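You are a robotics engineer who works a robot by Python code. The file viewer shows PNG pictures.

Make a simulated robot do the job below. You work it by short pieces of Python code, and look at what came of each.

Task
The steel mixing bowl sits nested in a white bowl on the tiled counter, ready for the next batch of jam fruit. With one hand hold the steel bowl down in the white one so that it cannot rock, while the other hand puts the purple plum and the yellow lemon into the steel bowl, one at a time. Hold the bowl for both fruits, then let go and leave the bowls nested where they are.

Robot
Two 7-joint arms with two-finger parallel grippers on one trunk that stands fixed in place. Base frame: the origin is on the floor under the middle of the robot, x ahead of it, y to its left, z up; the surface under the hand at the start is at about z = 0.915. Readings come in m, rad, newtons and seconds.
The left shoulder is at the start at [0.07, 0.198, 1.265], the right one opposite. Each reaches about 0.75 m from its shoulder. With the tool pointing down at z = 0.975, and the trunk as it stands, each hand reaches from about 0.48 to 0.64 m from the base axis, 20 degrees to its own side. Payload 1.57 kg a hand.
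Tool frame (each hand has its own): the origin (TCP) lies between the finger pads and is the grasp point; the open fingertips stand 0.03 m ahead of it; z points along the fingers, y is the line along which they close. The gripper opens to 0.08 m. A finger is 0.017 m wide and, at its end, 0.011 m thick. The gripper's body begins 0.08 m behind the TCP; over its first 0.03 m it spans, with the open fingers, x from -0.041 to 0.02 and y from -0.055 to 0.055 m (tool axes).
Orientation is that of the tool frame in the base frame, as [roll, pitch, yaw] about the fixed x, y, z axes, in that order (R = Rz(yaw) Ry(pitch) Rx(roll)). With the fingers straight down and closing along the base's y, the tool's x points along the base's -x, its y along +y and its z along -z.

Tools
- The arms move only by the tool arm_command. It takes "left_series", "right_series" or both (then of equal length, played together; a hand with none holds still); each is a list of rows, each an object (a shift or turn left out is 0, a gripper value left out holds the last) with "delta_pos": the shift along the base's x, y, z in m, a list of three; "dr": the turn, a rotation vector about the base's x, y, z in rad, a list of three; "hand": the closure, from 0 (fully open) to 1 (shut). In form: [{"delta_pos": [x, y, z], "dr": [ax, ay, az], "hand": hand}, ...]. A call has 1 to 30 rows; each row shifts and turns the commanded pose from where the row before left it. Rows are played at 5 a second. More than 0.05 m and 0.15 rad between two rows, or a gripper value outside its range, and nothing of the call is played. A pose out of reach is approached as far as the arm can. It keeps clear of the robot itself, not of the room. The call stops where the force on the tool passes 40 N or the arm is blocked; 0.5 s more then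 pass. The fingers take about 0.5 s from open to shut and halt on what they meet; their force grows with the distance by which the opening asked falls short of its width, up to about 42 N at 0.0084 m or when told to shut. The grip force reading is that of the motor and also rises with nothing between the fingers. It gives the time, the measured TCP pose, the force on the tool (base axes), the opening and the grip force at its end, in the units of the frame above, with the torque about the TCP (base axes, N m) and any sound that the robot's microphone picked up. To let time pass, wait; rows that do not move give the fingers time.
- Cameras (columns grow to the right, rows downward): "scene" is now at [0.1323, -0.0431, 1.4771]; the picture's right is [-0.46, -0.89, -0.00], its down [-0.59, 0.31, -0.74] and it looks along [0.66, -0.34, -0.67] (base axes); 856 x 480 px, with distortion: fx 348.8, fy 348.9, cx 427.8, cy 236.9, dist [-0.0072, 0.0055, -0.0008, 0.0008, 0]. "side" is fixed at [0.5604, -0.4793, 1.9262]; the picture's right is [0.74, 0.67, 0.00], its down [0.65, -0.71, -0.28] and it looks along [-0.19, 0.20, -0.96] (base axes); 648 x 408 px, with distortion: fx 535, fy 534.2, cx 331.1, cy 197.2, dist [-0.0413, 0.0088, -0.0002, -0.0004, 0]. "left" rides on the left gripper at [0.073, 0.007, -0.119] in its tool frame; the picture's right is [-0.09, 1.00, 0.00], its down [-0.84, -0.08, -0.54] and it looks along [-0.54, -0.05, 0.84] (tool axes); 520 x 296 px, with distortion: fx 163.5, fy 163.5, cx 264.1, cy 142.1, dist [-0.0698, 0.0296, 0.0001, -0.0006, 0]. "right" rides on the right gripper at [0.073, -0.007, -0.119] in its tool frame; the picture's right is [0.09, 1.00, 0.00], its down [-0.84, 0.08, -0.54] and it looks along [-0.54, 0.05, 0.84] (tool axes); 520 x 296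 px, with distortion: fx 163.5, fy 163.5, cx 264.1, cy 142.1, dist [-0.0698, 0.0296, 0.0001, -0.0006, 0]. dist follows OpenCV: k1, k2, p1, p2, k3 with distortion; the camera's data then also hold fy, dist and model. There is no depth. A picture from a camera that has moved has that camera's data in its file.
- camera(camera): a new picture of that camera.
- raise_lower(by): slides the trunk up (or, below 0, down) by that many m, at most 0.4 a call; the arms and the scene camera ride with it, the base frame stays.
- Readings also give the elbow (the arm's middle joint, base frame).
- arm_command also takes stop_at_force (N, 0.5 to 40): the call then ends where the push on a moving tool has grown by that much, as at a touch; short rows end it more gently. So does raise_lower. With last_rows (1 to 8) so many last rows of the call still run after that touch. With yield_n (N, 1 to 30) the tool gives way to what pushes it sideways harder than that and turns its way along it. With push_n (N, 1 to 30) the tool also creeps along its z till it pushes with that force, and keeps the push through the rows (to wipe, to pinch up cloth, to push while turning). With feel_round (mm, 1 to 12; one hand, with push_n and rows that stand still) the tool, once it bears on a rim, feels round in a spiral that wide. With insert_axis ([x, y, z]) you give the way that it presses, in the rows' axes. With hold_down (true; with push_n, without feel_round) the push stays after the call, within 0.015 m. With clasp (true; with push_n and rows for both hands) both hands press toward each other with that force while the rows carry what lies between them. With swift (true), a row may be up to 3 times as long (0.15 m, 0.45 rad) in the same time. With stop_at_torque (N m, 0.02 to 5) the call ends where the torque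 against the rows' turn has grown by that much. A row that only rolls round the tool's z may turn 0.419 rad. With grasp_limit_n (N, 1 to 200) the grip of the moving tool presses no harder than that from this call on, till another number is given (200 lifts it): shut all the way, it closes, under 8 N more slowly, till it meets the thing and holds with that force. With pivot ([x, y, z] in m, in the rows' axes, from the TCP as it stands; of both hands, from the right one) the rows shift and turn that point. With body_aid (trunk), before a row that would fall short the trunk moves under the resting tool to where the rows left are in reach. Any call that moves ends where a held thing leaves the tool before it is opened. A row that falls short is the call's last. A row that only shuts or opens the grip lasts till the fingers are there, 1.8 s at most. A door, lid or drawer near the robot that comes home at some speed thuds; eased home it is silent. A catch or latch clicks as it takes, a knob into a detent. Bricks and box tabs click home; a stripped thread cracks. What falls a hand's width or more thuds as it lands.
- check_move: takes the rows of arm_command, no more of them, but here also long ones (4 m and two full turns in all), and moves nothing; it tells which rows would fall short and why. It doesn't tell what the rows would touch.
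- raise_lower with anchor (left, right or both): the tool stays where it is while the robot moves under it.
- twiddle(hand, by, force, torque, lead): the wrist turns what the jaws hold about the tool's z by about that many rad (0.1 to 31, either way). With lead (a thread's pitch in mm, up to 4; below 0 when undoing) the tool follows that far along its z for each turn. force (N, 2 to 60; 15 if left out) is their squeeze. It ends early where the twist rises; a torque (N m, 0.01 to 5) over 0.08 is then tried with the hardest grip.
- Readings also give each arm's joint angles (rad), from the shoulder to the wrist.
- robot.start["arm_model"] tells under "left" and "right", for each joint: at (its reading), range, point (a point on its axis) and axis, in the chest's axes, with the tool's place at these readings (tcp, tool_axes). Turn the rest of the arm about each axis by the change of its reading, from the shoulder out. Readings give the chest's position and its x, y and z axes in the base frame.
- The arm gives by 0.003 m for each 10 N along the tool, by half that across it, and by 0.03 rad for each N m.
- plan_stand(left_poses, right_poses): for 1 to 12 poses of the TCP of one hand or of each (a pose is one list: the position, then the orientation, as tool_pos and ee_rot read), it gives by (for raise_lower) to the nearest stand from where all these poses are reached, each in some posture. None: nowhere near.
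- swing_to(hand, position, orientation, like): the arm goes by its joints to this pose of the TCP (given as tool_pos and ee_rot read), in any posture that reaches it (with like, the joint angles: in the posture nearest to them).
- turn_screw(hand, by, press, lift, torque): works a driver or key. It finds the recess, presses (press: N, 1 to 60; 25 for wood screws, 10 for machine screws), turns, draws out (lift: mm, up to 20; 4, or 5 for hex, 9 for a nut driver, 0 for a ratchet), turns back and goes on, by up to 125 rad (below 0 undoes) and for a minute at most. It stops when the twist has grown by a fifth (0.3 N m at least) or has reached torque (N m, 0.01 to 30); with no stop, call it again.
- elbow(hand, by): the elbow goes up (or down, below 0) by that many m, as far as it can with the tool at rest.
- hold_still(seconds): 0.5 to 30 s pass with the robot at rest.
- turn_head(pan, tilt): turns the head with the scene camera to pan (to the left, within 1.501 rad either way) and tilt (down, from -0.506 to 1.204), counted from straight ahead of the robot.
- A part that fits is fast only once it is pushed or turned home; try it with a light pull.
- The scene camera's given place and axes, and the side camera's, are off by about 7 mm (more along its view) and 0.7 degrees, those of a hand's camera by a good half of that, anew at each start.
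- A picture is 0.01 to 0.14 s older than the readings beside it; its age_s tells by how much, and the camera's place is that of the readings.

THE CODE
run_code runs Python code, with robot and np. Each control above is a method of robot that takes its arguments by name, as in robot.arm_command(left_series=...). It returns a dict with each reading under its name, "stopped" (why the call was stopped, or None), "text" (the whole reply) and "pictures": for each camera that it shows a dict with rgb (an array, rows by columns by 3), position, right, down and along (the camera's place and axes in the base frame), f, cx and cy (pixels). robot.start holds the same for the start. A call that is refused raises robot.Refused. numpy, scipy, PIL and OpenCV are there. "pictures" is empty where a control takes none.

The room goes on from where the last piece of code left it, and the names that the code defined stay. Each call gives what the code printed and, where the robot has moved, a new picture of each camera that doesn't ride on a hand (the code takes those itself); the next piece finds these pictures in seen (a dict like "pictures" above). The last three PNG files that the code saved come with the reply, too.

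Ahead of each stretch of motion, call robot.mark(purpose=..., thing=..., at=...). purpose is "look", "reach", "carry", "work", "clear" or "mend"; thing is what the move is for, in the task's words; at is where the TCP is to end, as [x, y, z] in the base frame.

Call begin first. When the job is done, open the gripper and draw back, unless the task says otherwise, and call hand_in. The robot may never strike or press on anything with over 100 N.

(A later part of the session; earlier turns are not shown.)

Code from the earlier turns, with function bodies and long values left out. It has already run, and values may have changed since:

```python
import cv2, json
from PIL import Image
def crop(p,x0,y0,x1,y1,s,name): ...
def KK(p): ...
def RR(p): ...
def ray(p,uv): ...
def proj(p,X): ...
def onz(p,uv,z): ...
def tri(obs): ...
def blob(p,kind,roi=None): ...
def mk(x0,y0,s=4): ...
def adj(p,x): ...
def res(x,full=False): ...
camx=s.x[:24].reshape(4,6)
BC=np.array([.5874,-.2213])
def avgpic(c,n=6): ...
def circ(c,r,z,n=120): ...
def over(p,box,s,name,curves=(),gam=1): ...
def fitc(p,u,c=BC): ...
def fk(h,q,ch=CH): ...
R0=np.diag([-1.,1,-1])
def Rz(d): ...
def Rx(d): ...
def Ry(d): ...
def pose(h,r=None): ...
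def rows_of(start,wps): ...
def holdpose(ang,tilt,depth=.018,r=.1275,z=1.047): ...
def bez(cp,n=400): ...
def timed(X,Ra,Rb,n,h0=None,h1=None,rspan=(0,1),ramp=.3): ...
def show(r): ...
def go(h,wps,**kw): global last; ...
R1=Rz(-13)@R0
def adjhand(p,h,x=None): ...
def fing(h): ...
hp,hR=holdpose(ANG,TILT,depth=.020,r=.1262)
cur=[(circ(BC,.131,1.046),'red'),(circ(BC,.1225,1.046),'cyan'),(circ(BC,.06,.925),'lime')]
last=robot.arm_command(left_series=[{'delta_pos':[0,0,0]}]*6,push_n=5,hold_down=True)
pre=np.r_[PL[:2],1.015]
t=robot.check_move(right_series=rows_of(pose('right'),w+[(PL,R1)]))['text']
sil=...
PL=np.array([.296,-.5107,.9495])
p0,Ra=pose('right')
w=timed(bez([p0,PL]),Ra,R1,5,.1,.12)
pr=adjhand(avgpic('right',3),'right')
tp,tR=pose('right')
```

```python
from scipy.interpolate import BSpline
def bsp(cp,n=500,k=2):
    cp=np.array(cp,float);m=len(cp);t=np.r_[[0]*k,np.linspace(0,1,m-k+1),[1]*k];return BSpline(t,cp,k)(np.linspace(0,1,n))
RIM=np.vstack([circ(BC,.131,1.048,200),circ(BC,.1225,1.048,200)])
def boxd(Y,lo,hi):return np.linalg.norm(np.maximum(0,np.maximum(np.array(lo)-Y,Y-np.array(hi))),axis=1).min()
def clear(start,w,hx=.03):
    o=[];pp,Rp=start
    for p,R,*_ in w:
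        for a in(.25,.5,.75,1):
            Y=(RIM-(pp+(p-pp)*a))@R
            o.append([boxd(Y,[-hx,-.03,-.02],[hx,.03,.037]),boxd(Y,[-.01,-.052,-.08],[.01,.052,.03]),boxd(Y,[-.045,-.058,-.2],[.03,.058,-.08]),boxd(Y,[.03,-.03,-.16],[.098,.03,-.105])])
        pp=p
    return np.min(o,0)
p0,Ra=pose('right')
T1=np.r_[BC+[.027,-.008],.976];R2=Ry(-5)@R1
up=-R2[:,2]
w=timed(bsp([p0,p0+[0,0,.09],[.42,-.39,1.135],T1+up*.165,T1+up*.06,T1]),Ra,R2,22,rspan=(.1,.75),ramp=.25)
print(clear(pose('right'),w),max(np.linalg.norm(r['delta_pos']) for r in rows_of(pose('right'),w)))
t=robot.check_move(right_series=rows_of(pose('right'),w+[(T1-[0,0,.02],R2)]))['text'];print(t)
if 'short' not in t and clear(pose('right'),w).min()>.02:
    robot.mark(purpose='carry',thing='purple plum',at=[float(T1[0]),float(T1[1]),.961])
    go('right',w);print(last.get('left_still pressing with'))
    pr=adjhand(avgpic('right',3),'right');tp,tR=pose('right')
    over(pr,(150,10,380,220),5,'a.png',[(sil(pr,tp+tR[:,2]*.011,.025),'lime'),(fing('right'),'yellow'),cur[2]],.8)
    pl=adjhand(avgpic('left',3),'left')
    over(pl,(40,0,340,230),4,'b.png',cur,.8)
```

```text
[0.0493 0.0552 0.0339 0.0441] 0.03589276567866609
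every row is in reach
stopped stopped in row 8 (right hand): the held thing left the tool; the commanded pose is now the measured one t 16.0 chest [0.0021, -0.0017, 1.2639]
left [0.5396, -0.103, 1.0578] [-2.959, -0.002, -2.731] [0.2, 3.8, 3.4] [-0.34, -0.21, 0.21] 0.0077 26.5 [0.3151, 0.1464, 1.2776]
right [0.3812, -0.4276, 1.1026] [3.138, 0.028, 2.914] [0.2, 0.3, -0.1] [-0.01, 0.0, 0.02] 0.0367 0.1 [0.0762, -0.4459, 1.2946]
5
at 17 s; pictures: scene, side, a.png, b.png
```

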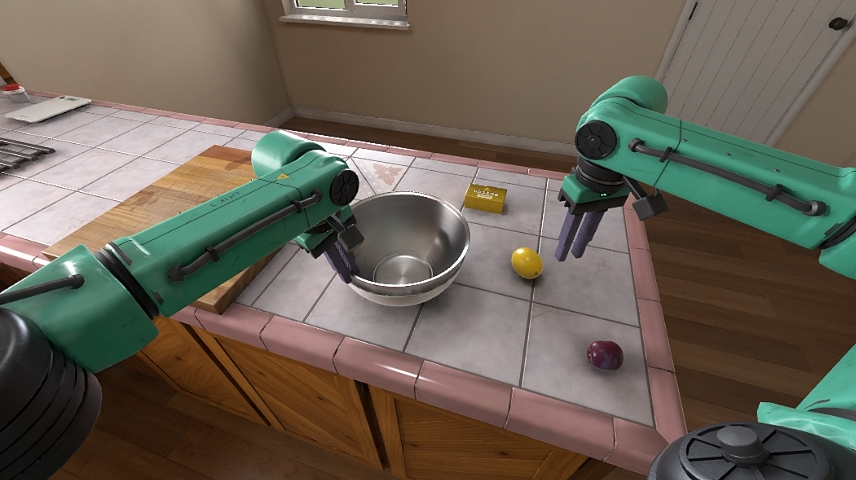

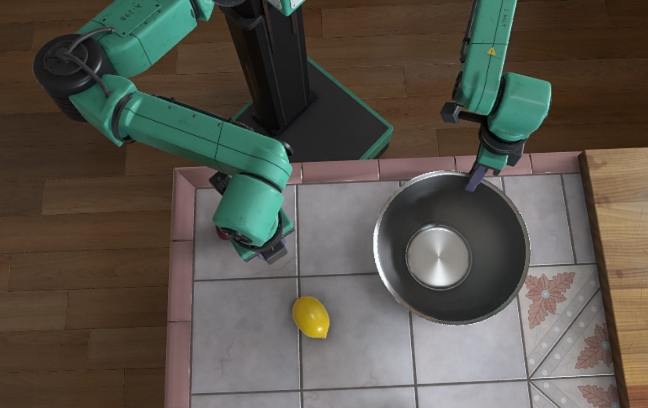

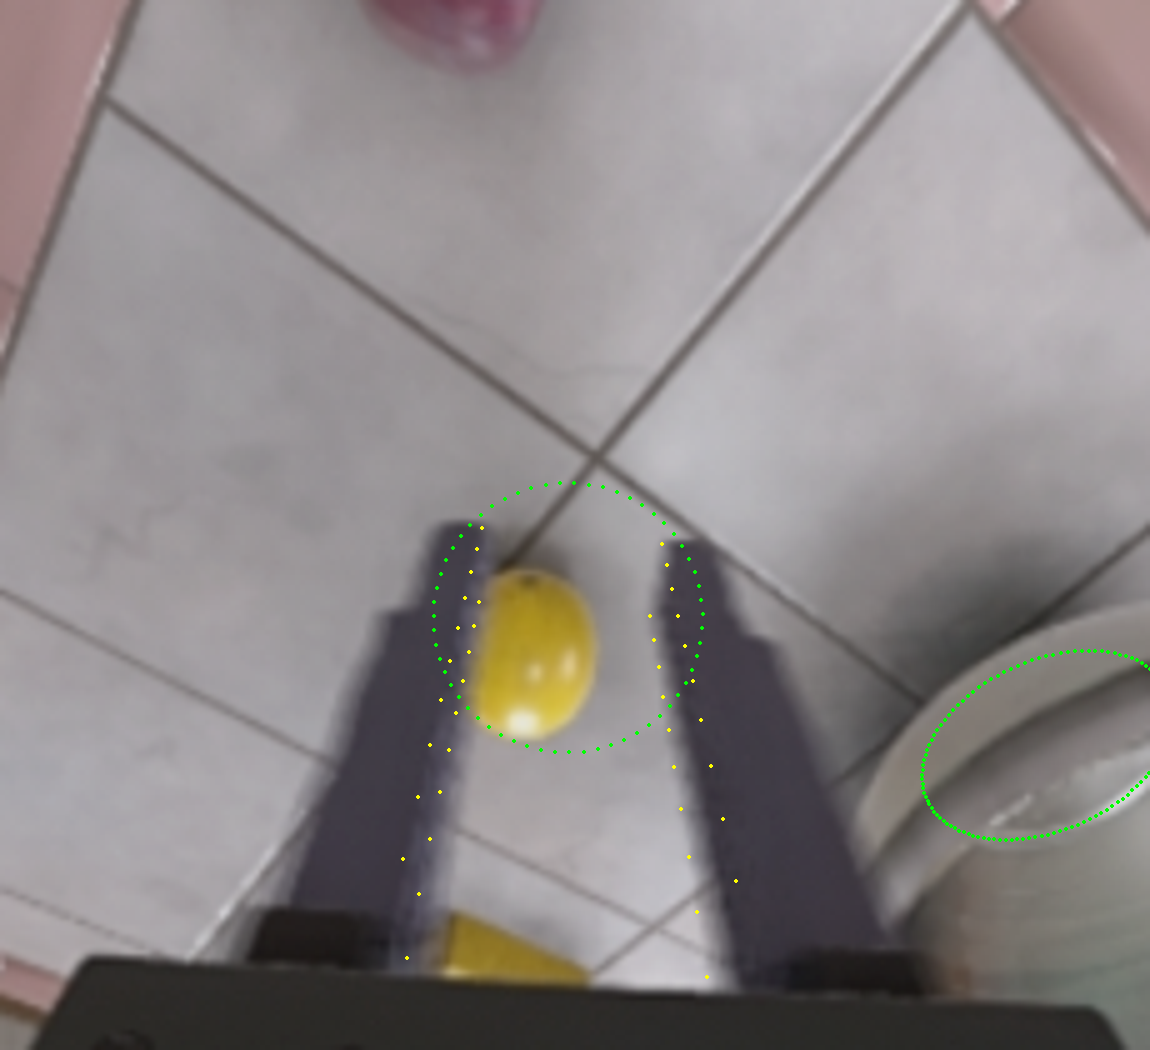

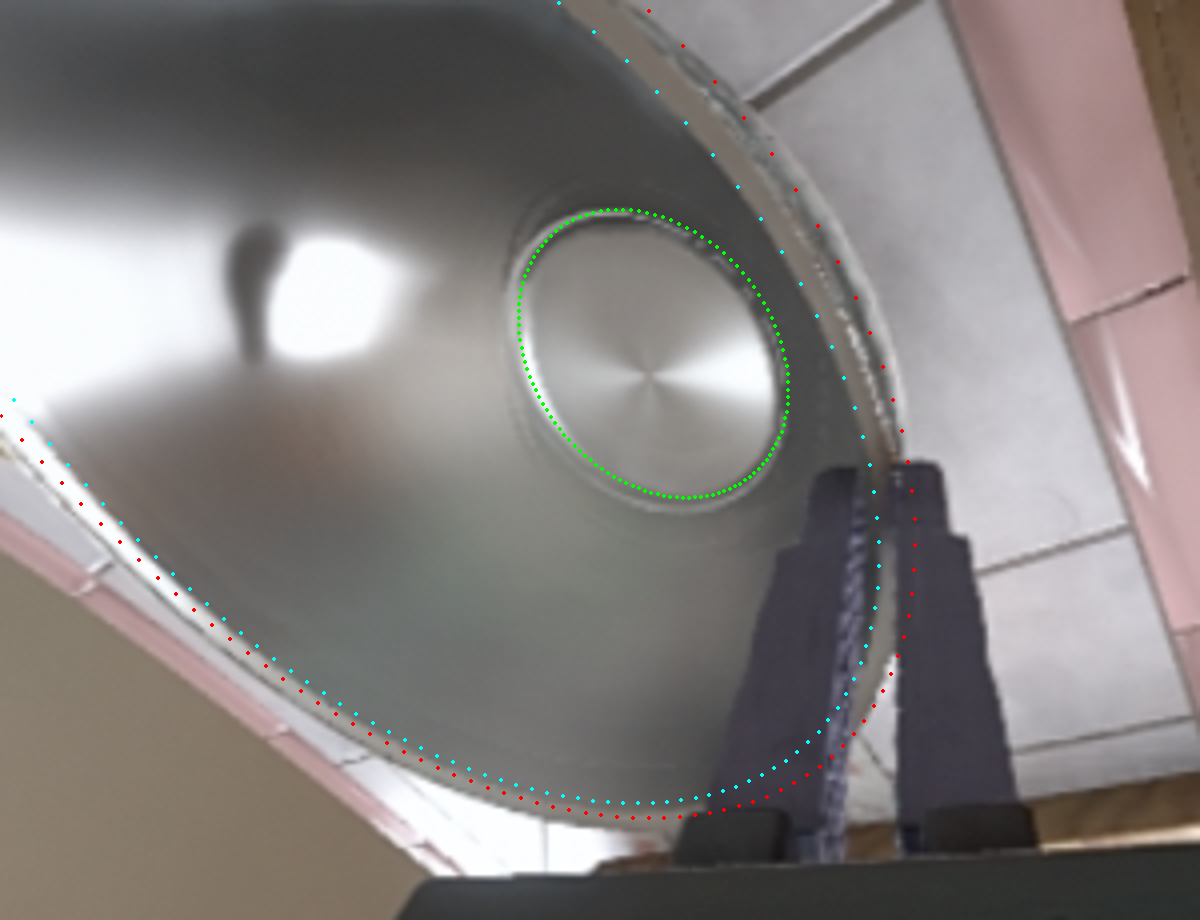

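```python
print([l for l in last['text'].split('\n') if not l.startswith(('left','right','chest'))])
def plumpx(p,roi):
    im=np.asarray(p['rgb']).astype(float);x0,y0,x1,y1=roi
    m=np.zeros(im.shape[:2],np.uint8);s=im[y0:y1,x0:x1]
    m[y0:y1,x0:x1]=(s[...,1]<.72*s[...,0])&(s[...,2]>1.08*s[...,1])&(s[...,1]<75)
    c=max(cv2.findContours(m,cv2.RETR_EXTERNAL,cv2.CHAIN_APPROX_NONE)[0],key=cv2.contourArea);return cv2.fitEllipse(cv2.convexHull(c))
print(plumpx(seen['scene'],(530,300,645,420)))
r=robot.camera(camera='scene');p1=adj(r['pictures']['scene'],camx[0]);e=plumpx(p1,(530,300,645,420));print(r.get('time_s'),e,onz(p1,e[0],.938))
r=robot.camera(camera='right');pr=adjhand(r['pictures']['right'],'right');print(r['text'][:900])
over(p1,(560,310,660,400),8,'a.png',[],.8)
over(pr,(150,0,380,160),5,'b.png',[],.8)
```

```text
['time_s: 16.0', 'trunk travel left (down, up): [-0.838, 0.102]', 'head pan, tilt: [-0.475, 0.731]', 'heard: thud', 'stopped in row 8 (right hand): the held thing left the tool; the commanded pose is now the measured one']
((604.6529541015625, 354.82818603515625), (29.037887573242188, 36.99092102050781), 110.27664947509766)
None ((604.294921875, 354.8135986328125), (29.33440589904785, 35.937129974365234), 118.11968994140625) [ 0.2608 -0.4457  0.938 ]
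taken
at 18 s; pictures: a.png, b.png
```

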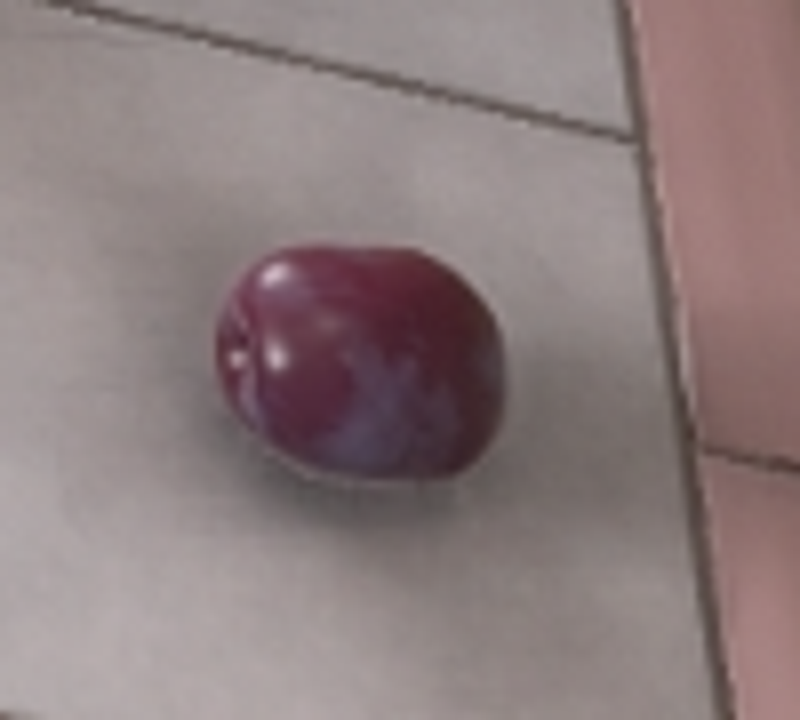

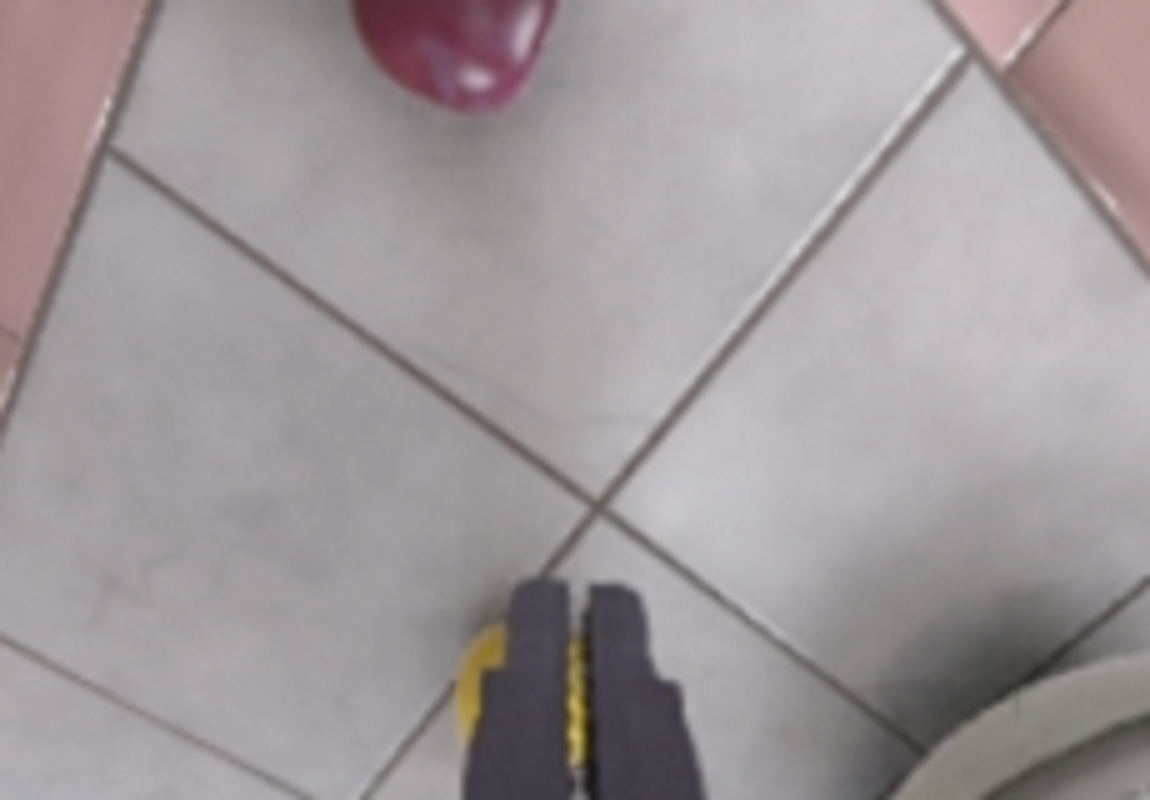

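```python
m=mk(560,310,8)
c=onz(p1,m(362,362),.938);st=onz(p1,m(228,340),.938);ax=np.degrees(np.arctan2(*(st-c)[[1,0]]));print(c,st,ax)
p1=adj(avgpic('scene',3),camx[0]);e=plumpx(p1,(530,300,645,420));c=onz(p1,e[0],.938);print(c)
Rp=Rz(np.clip(ax,30,55))@R0
PL=np.r_[c[:2],.948]
p0,Ra=pose('right');pre=np.r_[PL[:2],1.005]
w=timed(bez([p0,p0+(pre-p0)*[.6,.6,0],pre+[0,0,.05],pre]),Ra,Rp,12,0,0,rspan=(0,.95),ramp=.25)
t=robot.check_move(right_series=rows_of(pose('right'),w+[(PL,Rp)]))['text'];print(t)
if 'short' not in t:
    robot.mark(purpose='mend',thing='purple plum',at=[float(v) for v in PL])
    go('right',w,grasp_limit_n=18)
    pr=adjhand(avgpic('right',3),'right');tp,tR=pose('right')
    over(pr,(170,30,360,200),6,'a.png',[(sil(pr,np.r_[tp[:2],.938],.024),'lime'),(fing('right'),'yellow'),(np.array([tp+tR[:,2]*d for d in(.03,tp[2]-.938)]),'cyan')],.8)
```

```text
[ 0.2604 -0.4464  0.938 ] [ 0.2771 -0.4252  0.938 ] 51.84934562726622
[ 0.2608 -0.4456  0.938 ]
every row is in reach
stopped None t 20.9 chest [0.0026, -0.0009, 1.2637]
left [0.5394, -0.1031, 1.0577] [-2.957, -0.002, -2.731] [2.2, 1.9, 3.3] [-0.41, -0.09, 0.23] 0.0077 26.3 [0.3125, 0.1461, 1.2744]
right [0.2604, -0.445, 1.0042] [3.134, 0.007, -2.235] [0.1, 0.3, -0.6] [-0.01, 0.0, 0.04] 0.0801 0.1 [-0.0008, -0.4212, 1.3573]
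at 21 s; pictures: scene, side, a.png
```

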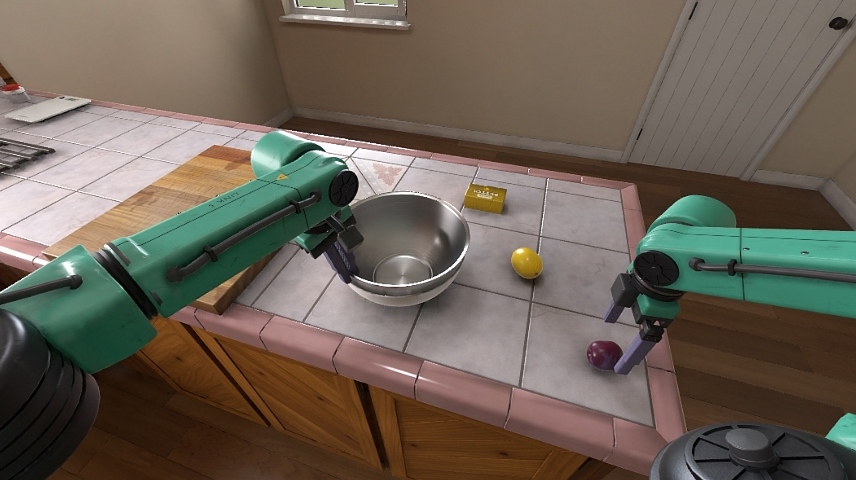

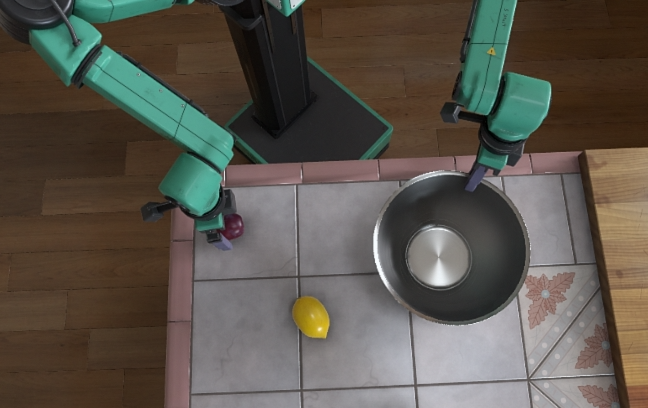

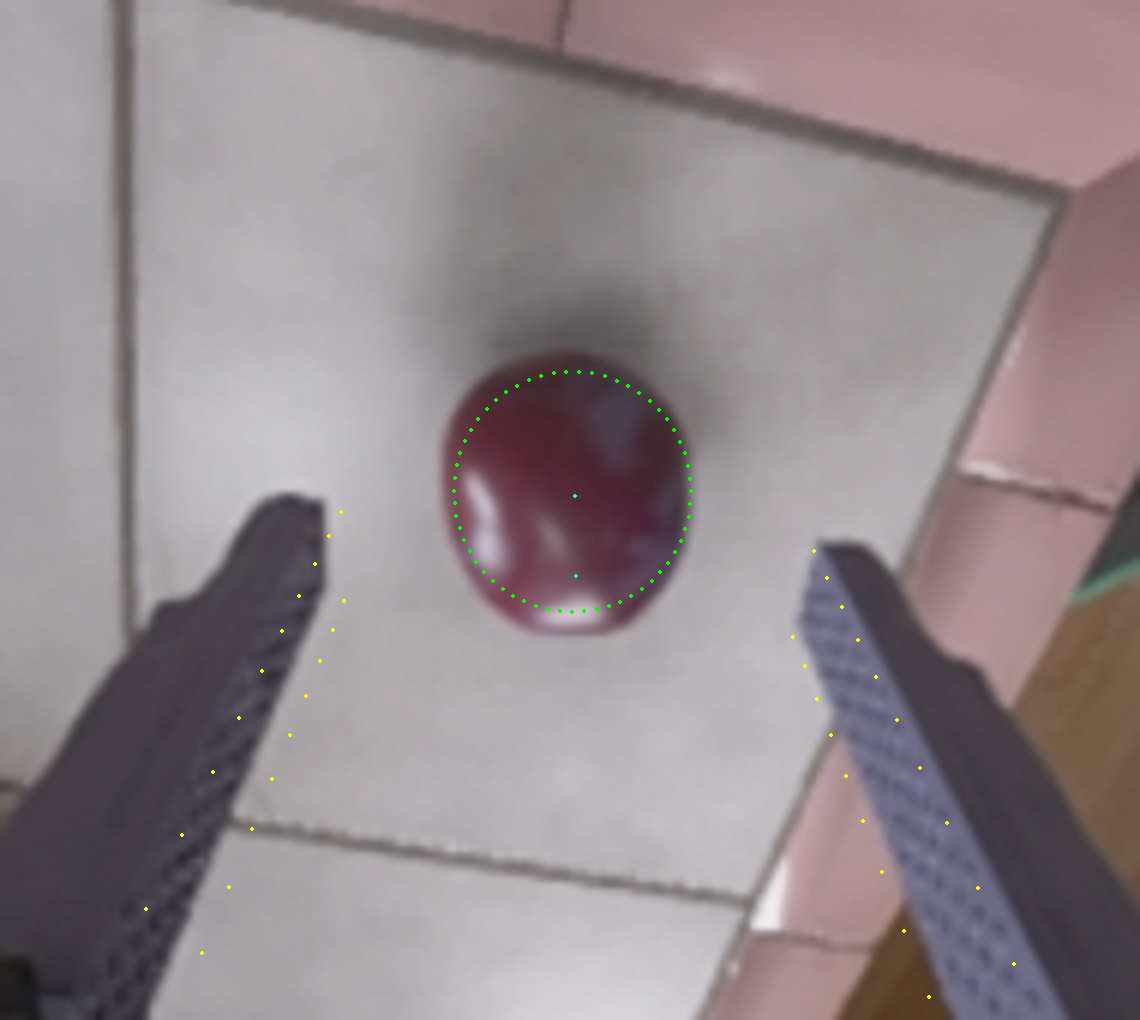

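```python
p0,Ra=pose('right');PL=np.r_[(p0+Ra[:,0]*.001)[:2],.948]
robot.mark(purpose='mend',thing='purple plum',at=[float(v) for v in PL])
go('right',timed(bez([p0,PL]),Ra,Rp,5,.1,.18))
pr=adjhand(avgpic('right',3),'right');tp,tR=pose('right');print(tp-PL)
over(pr,(170,30,360,200),6,'a.png',[(sil(pr,np.r_[tp[:2],.938],.024),'lime'),(fing('right'),'yellow')],.8)
over(adj(avgpic('scene',3),camx[0]),(560,300,660,400),8,'b.png',[],.7)
```

```text
stopped None t 22.6 chest [0.0021, -0.0002, 1.2643]
left [0.5395, -0.1031, 1.0577] [-2.957, -0.004, -2.731] [0.7, 2.8, 4.2] [-0.28, -0.23, 0.26] 0.0077 26.8 [0.3155, 0.1446, 1.2783]
right [0.2593, -0.445, 0.9486] [-3.137, -0.009, -2.235] [-0.4, 0.4, 0.9] [-0.01, 0.02, 0.0] 0.0649 0.1 [0.0251, -0.4337, 1.3404]
[-0.0005  0.0008  0.0006]
at 23 s; pictures: scene, side, a.png, b.png
```

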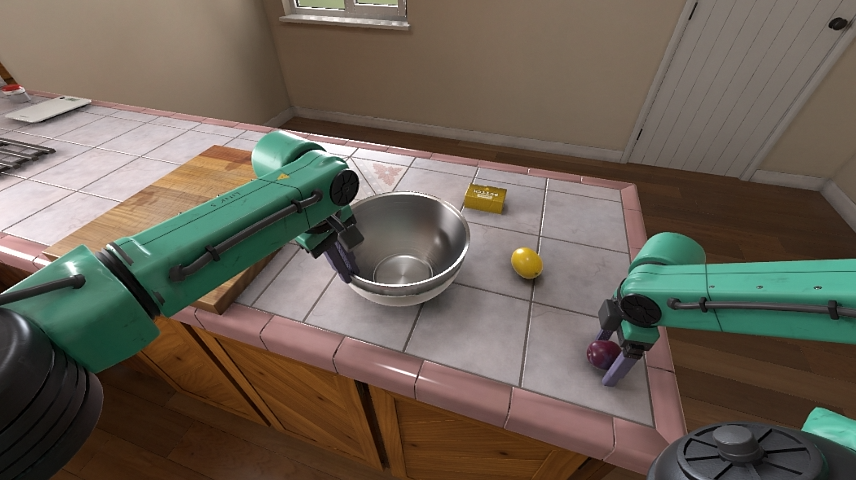

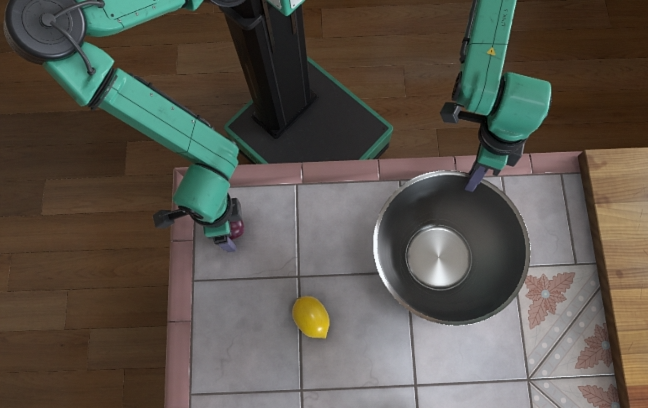

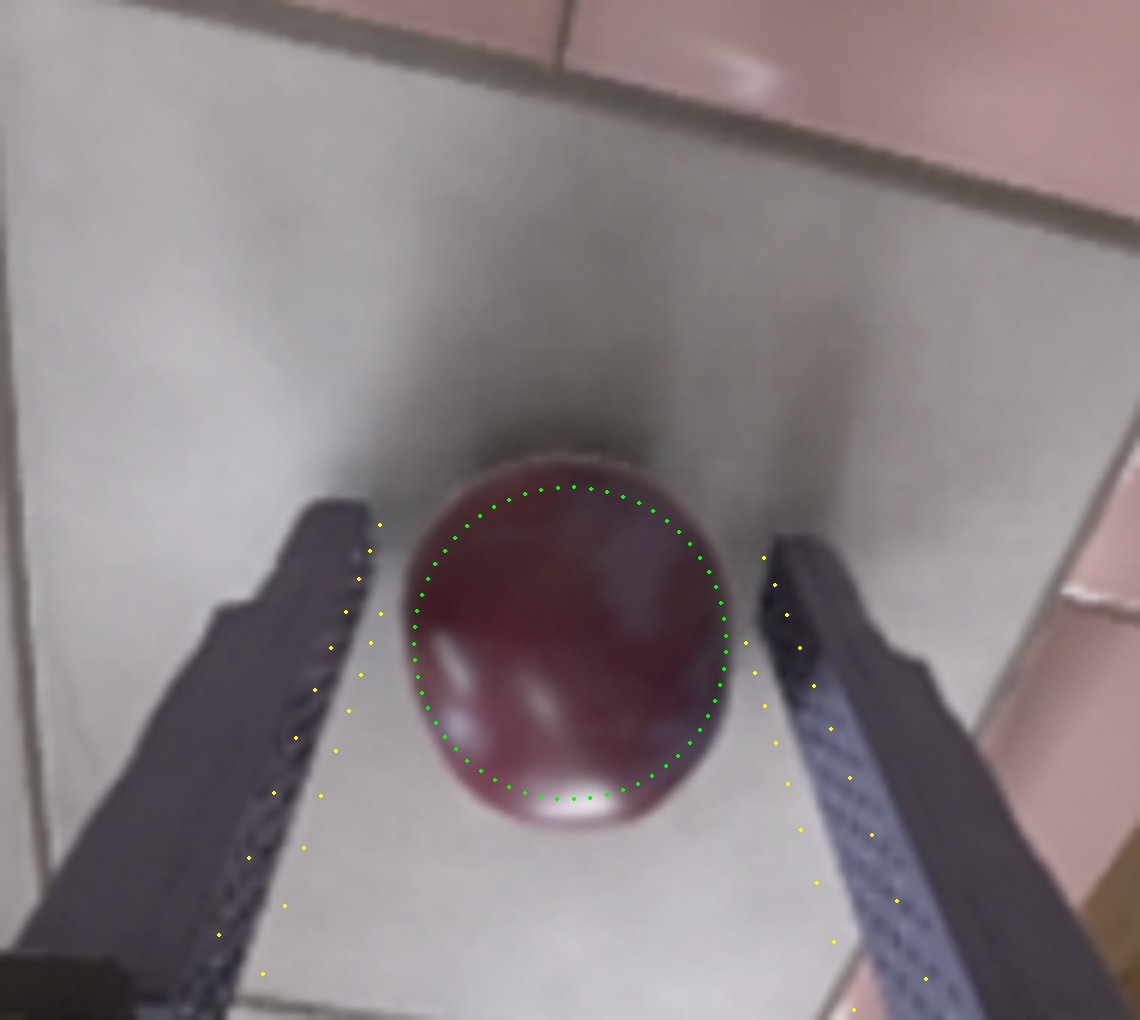

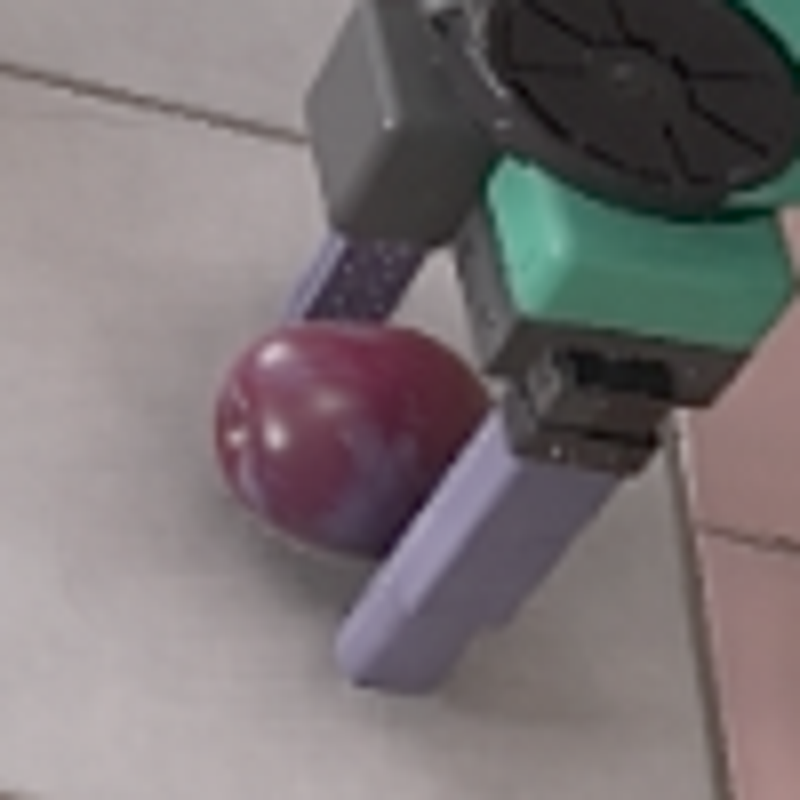

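```python
last=robot.arm_command(right_series=[{'hand':1.0},{'hand':1.0},{'hand':1.0}],grasp_limit_n=18);show(last)
pr=adjhand(avgpic('right',3),'right');tp,tR=pose('right')
over(pr,(170,30,360,200),6,'a.png',[(sil(pr,np.r_[tp[:2],.938],.024),'lime'),(fing('right'),'yellow')],.8)
p0,Ra=pose('right')
T1=np.r_[BC+[.03,-.008],.976];R2=Ry(-5)@Rz(0)@R0;up=-R2[:,2]
w=timed(bsp([p0,p0+[0,0,.09],[.40,-.36,1.135],T1+up*.165,T1+up*.06,T1]),Ra,R2,24,rspan=(.08,.75),ramp=.3)
rw=rows_of(pose('right'),w)
print(clear(pose('right'),w),max(np.linalg.norm(r['delta_pos']) for r in rw),max(np.linalg.norm(r['dr']) for r in rw))
print(robot.check_move(right_series=rows_of(pose('right'),w+[(T1-[0,0,.02],R2)]))['text'])
```

```text
stopped None t 24.7 chest [0.0022, -0.0002, 1.2643]
left [0.5395, -0.1032, 1.0577] [-2.959, -0.004, -2.731] [0.5, 3.8, 4.0] [-0.37, -0.07, 0.21] 0.0077 27.3 [0.3155, 0.1446, 1.2783]
right [0.2593, -0.4468, 0.9476] [-3.132, -0.01, -2.238] [0.4, -1.0, 1.0] [-0.02, -0.03, 0.02] 0.0448 15.1 [0.024, -0.4328, 1.3435]
[0.0495 0.0536 0.0302 0.044 ] 0.03412103281191135 0.07215494131839276
every row is in reach
at 25 s; pictures: scene, side, a.png
```

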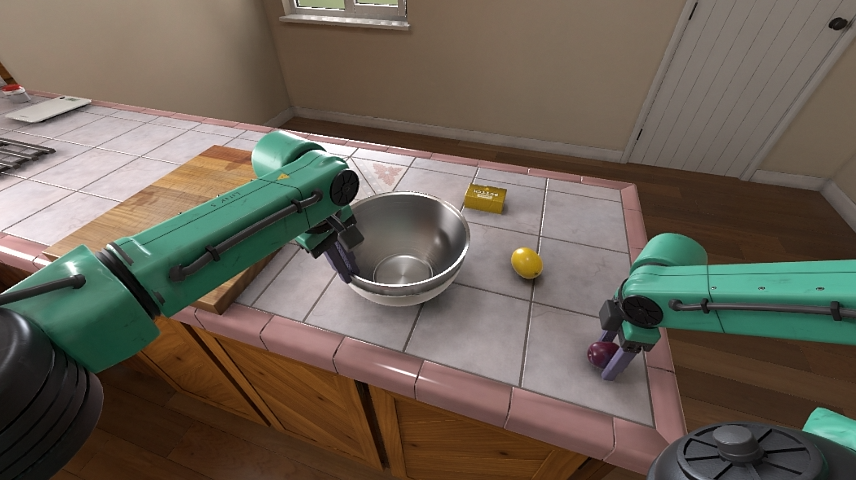

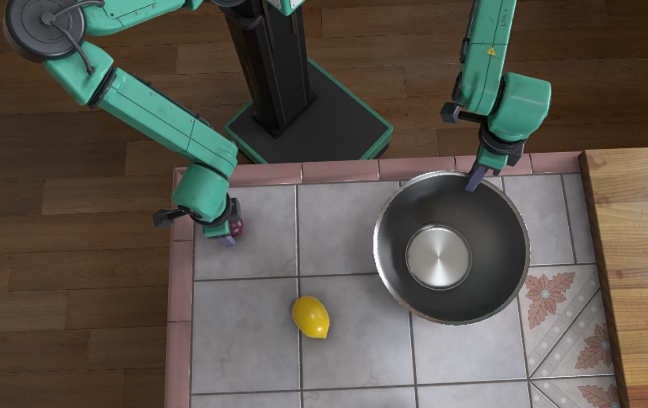

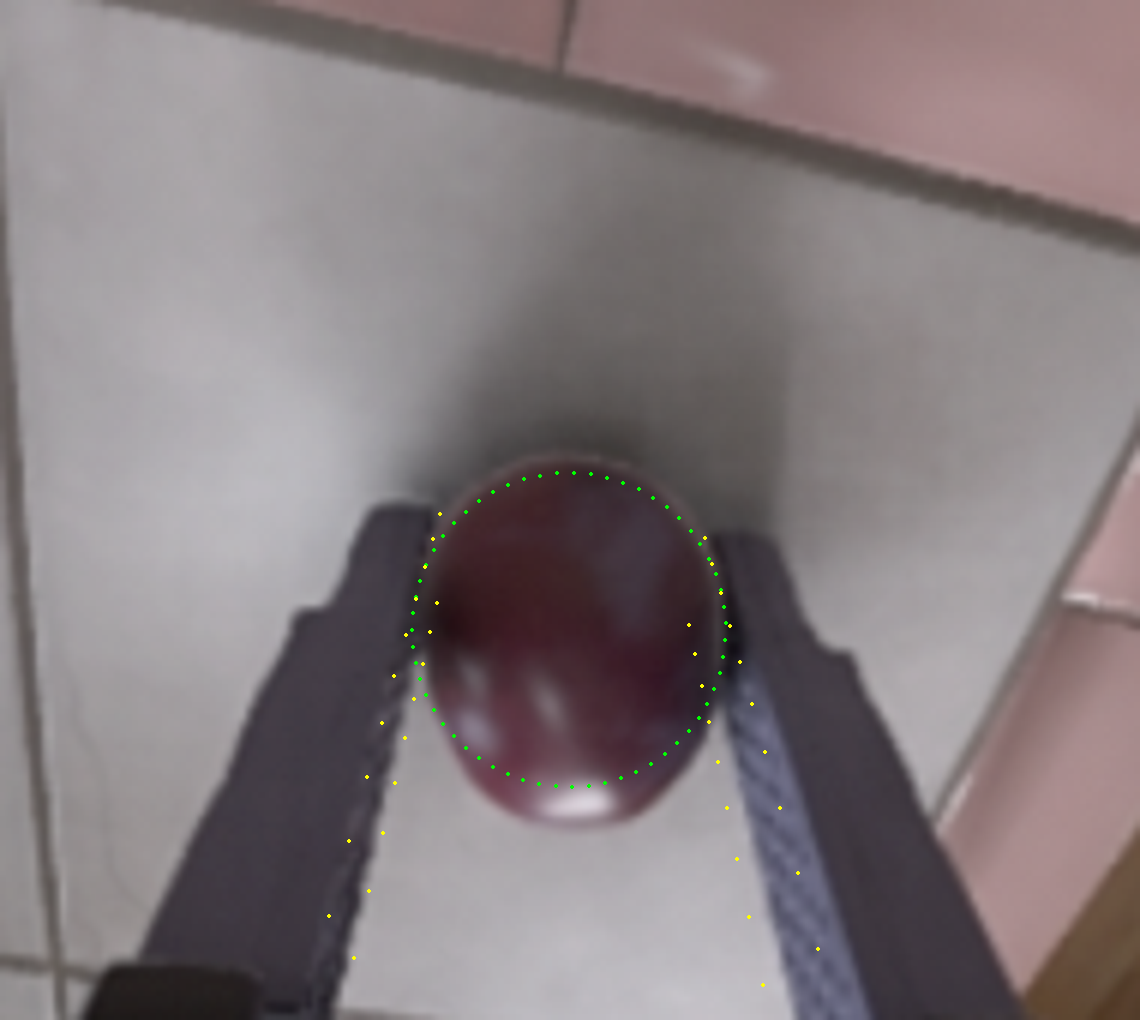

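```python
robot.mark(purpose='carry',thing='purple plum',at=[float(T1[0]),float(T1[1]),.958])
prA=pr;p0,Ra=pose('right')
go('right',timed(bez([p0,p0+[0,0,.016]]),Ra,Ra,3))
prB=avgpic('right',2);prC=avgpic('right',2)
ims=[crop(q,215,85,315,185,5,'t.png') for q in(prA,prB,prC)]
Image.fromarray((255*(np.hstack([np.array(i) for i in ims])/255.)**.7).astype(np.uint8)).save('t.png')
```

```text
stopped None t 25.8 chest [0.0022, -0.0003, 1.2643]
left [0.5395, -0.1032, 1.0577] [-2.959, -0.004, -2.731] [-0.7, 4.2, 4.7] [-0.42, -0.13, 0.22] 0.0077 26.6 [0.3155, 0.1446, 1.2783]
right [0.2595, -0.4459, 0.9649] [-3.139, -0.009, -2.236] [0.2, 0.3, -0.5] [0.03, 0.01, -0.01] 0.0434 15.3 [0.0144, -0.4285, 1.3469]
at 26 s; pictures: scene, side, t.png
```

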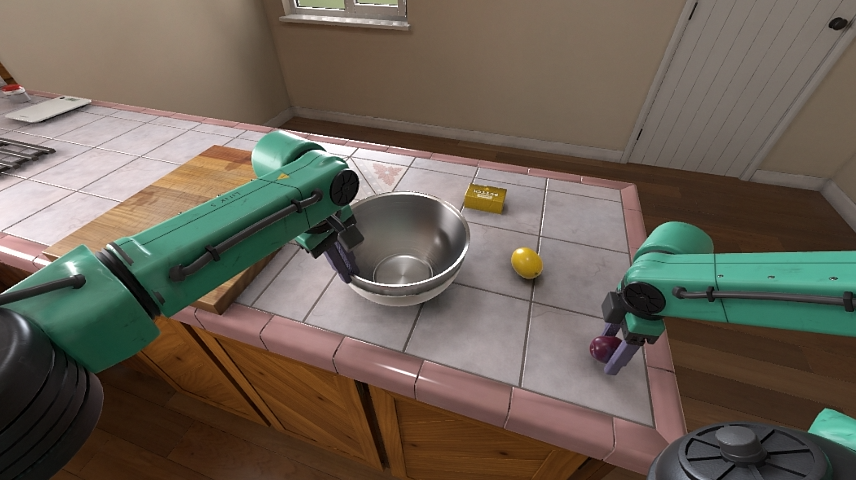

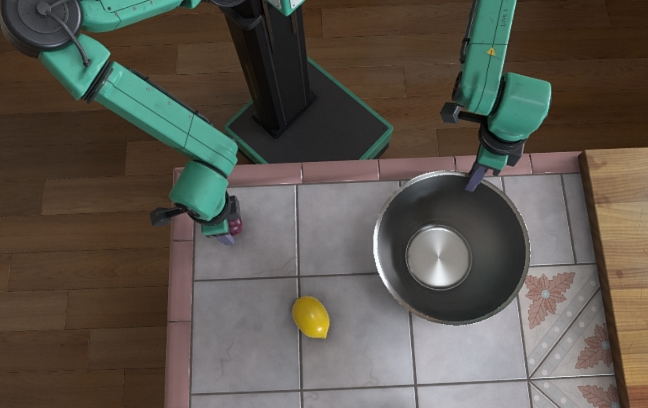

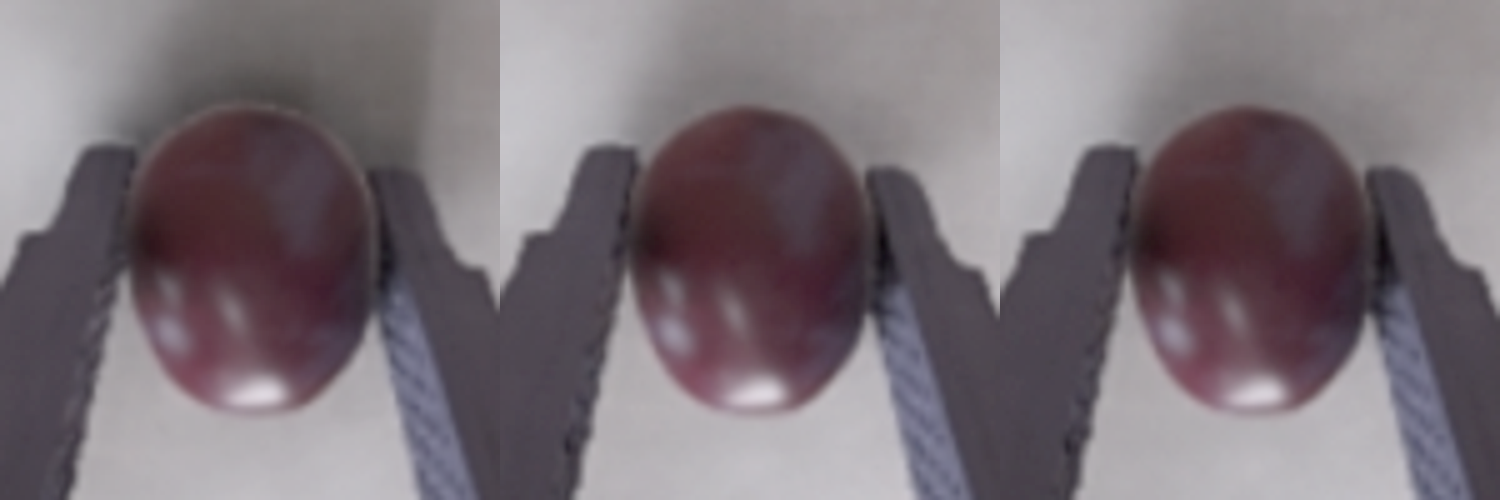

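```python
last=robot.hold_still(seconds=.5);show(last)
prD=avgpic('right',1)
ims=[crop(q,215,85,315,185,5,'t.png') for q in(prA,prC,prD)]
Image.fromarray((255*(np.hstack([np.array(i) for i in ims])/255.)**.7).astype(np.uint8)).save('t.png')
```

```text
stopped None t 26.3 chest [0.0022, -0.0004, 1.2643]
left [0.5395, -0.1032, 1.0577] [-2.959, -0.004, -2.731] [0.0, 4.5, 3.8] [-0.41, -0.08, 0.23] 0.0077 26.9 [0.3155, 0.1446, 1.2783]
right [0.2593, -0.4459, 0.9647] [-3.139, -0.009, -2.236] [-0.3, 0.2, -0.1] [-0.04, 0.04, -0.01] 0.0437 14.8 [0.0144, -0.4285, 1.3469]
at 26 s; pictures: scene, side, t.png
```

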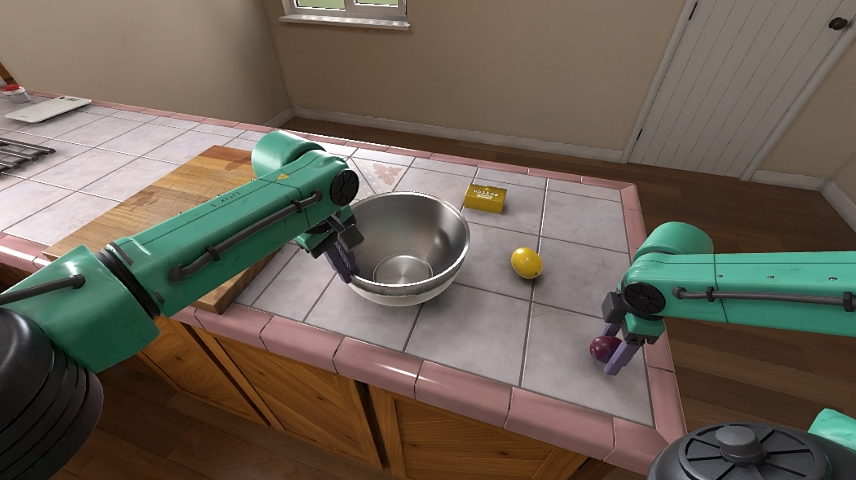

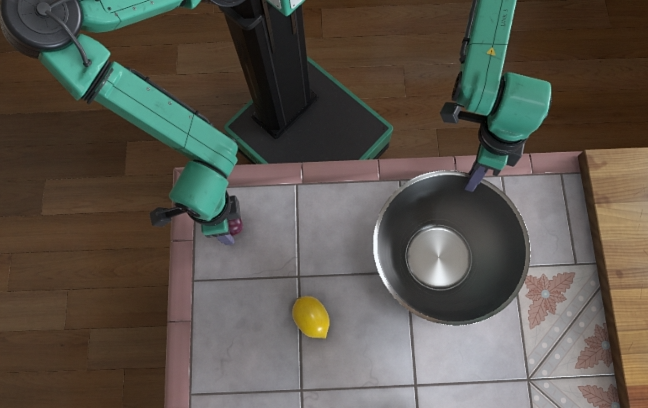

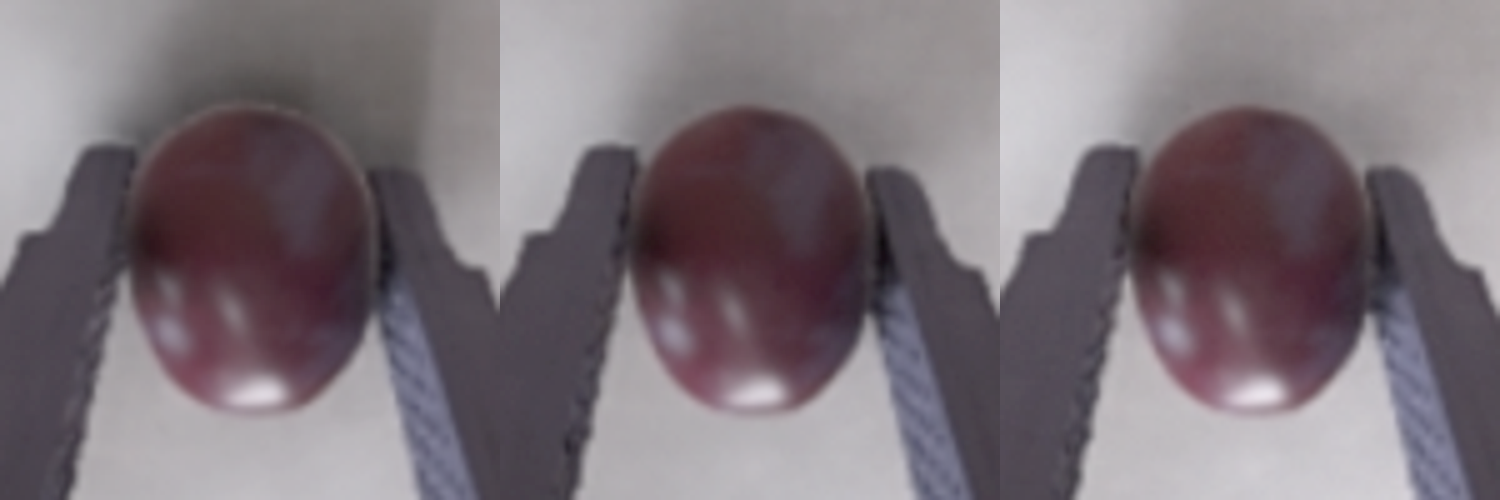

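```python
p0,Ra=pose('right')
T1=np.r_[BC+[.03,-.008],.970]
w=timed(bsp([p0,p0+[.02,.01,.05],[.41,-.35,1.135],T1+up*.17,T1+up*.06,T1]),Ra,R2,23,rspan=(.03,.75),ramp=.3)
cl=clear(pose('right'),w);print(cl)
t=robot.check_move(right_series=rows_of(pose('right'),w+[(T1-[0,0,.02],R2)]))['text'];print(t)
if 'short' not in t and cl.min()>.02:
    robot.mark(purpose='carry',thing='purple plum',at=[float(T1[0]),float(T1[1]),.958])
    go('right',w);print(last.get('left_still pressing with'))
    pr=adjhand(avgpic('right',2),'right');tp,tR=pose('right')
    over(pr,(150,10,380,220),5,'a.png',[(sil(pr,tp+tR[:,2]*.01,.024),'lime'),(fing('right'),'yellow'),cur[2]],.8)
    pl=adjhand(avgpic('left',2),'left')
    over(pl,(40,0,340,230),4,'b.png',cur,.8)
```

```text
[0.046  0.0539 0.0284 0.041 ]
every row is in reach
stopped None t 32.0 chest [0.0042, -0.0005, 1.2656]
left [0.5396, -0.1032, 1.0576] [-2.957, -0.004, -2.731] [0.7, 2.7, 3.4] [-0.5, -0.07, 0.19] 0.0077 26.7 [0.3152, 0.1483, 1.2811]
right [0.6189, -0.23, 0.9701] [-3.136, 0.089, 3.14] [0.3, -0.2, -0.5] [0.02, 0.0, -0.04] 0.0433 14.8 [0.3005, -0.2729, 1.1977]
5
at 32 s; pictures: scene, side, a.png, b.png
```

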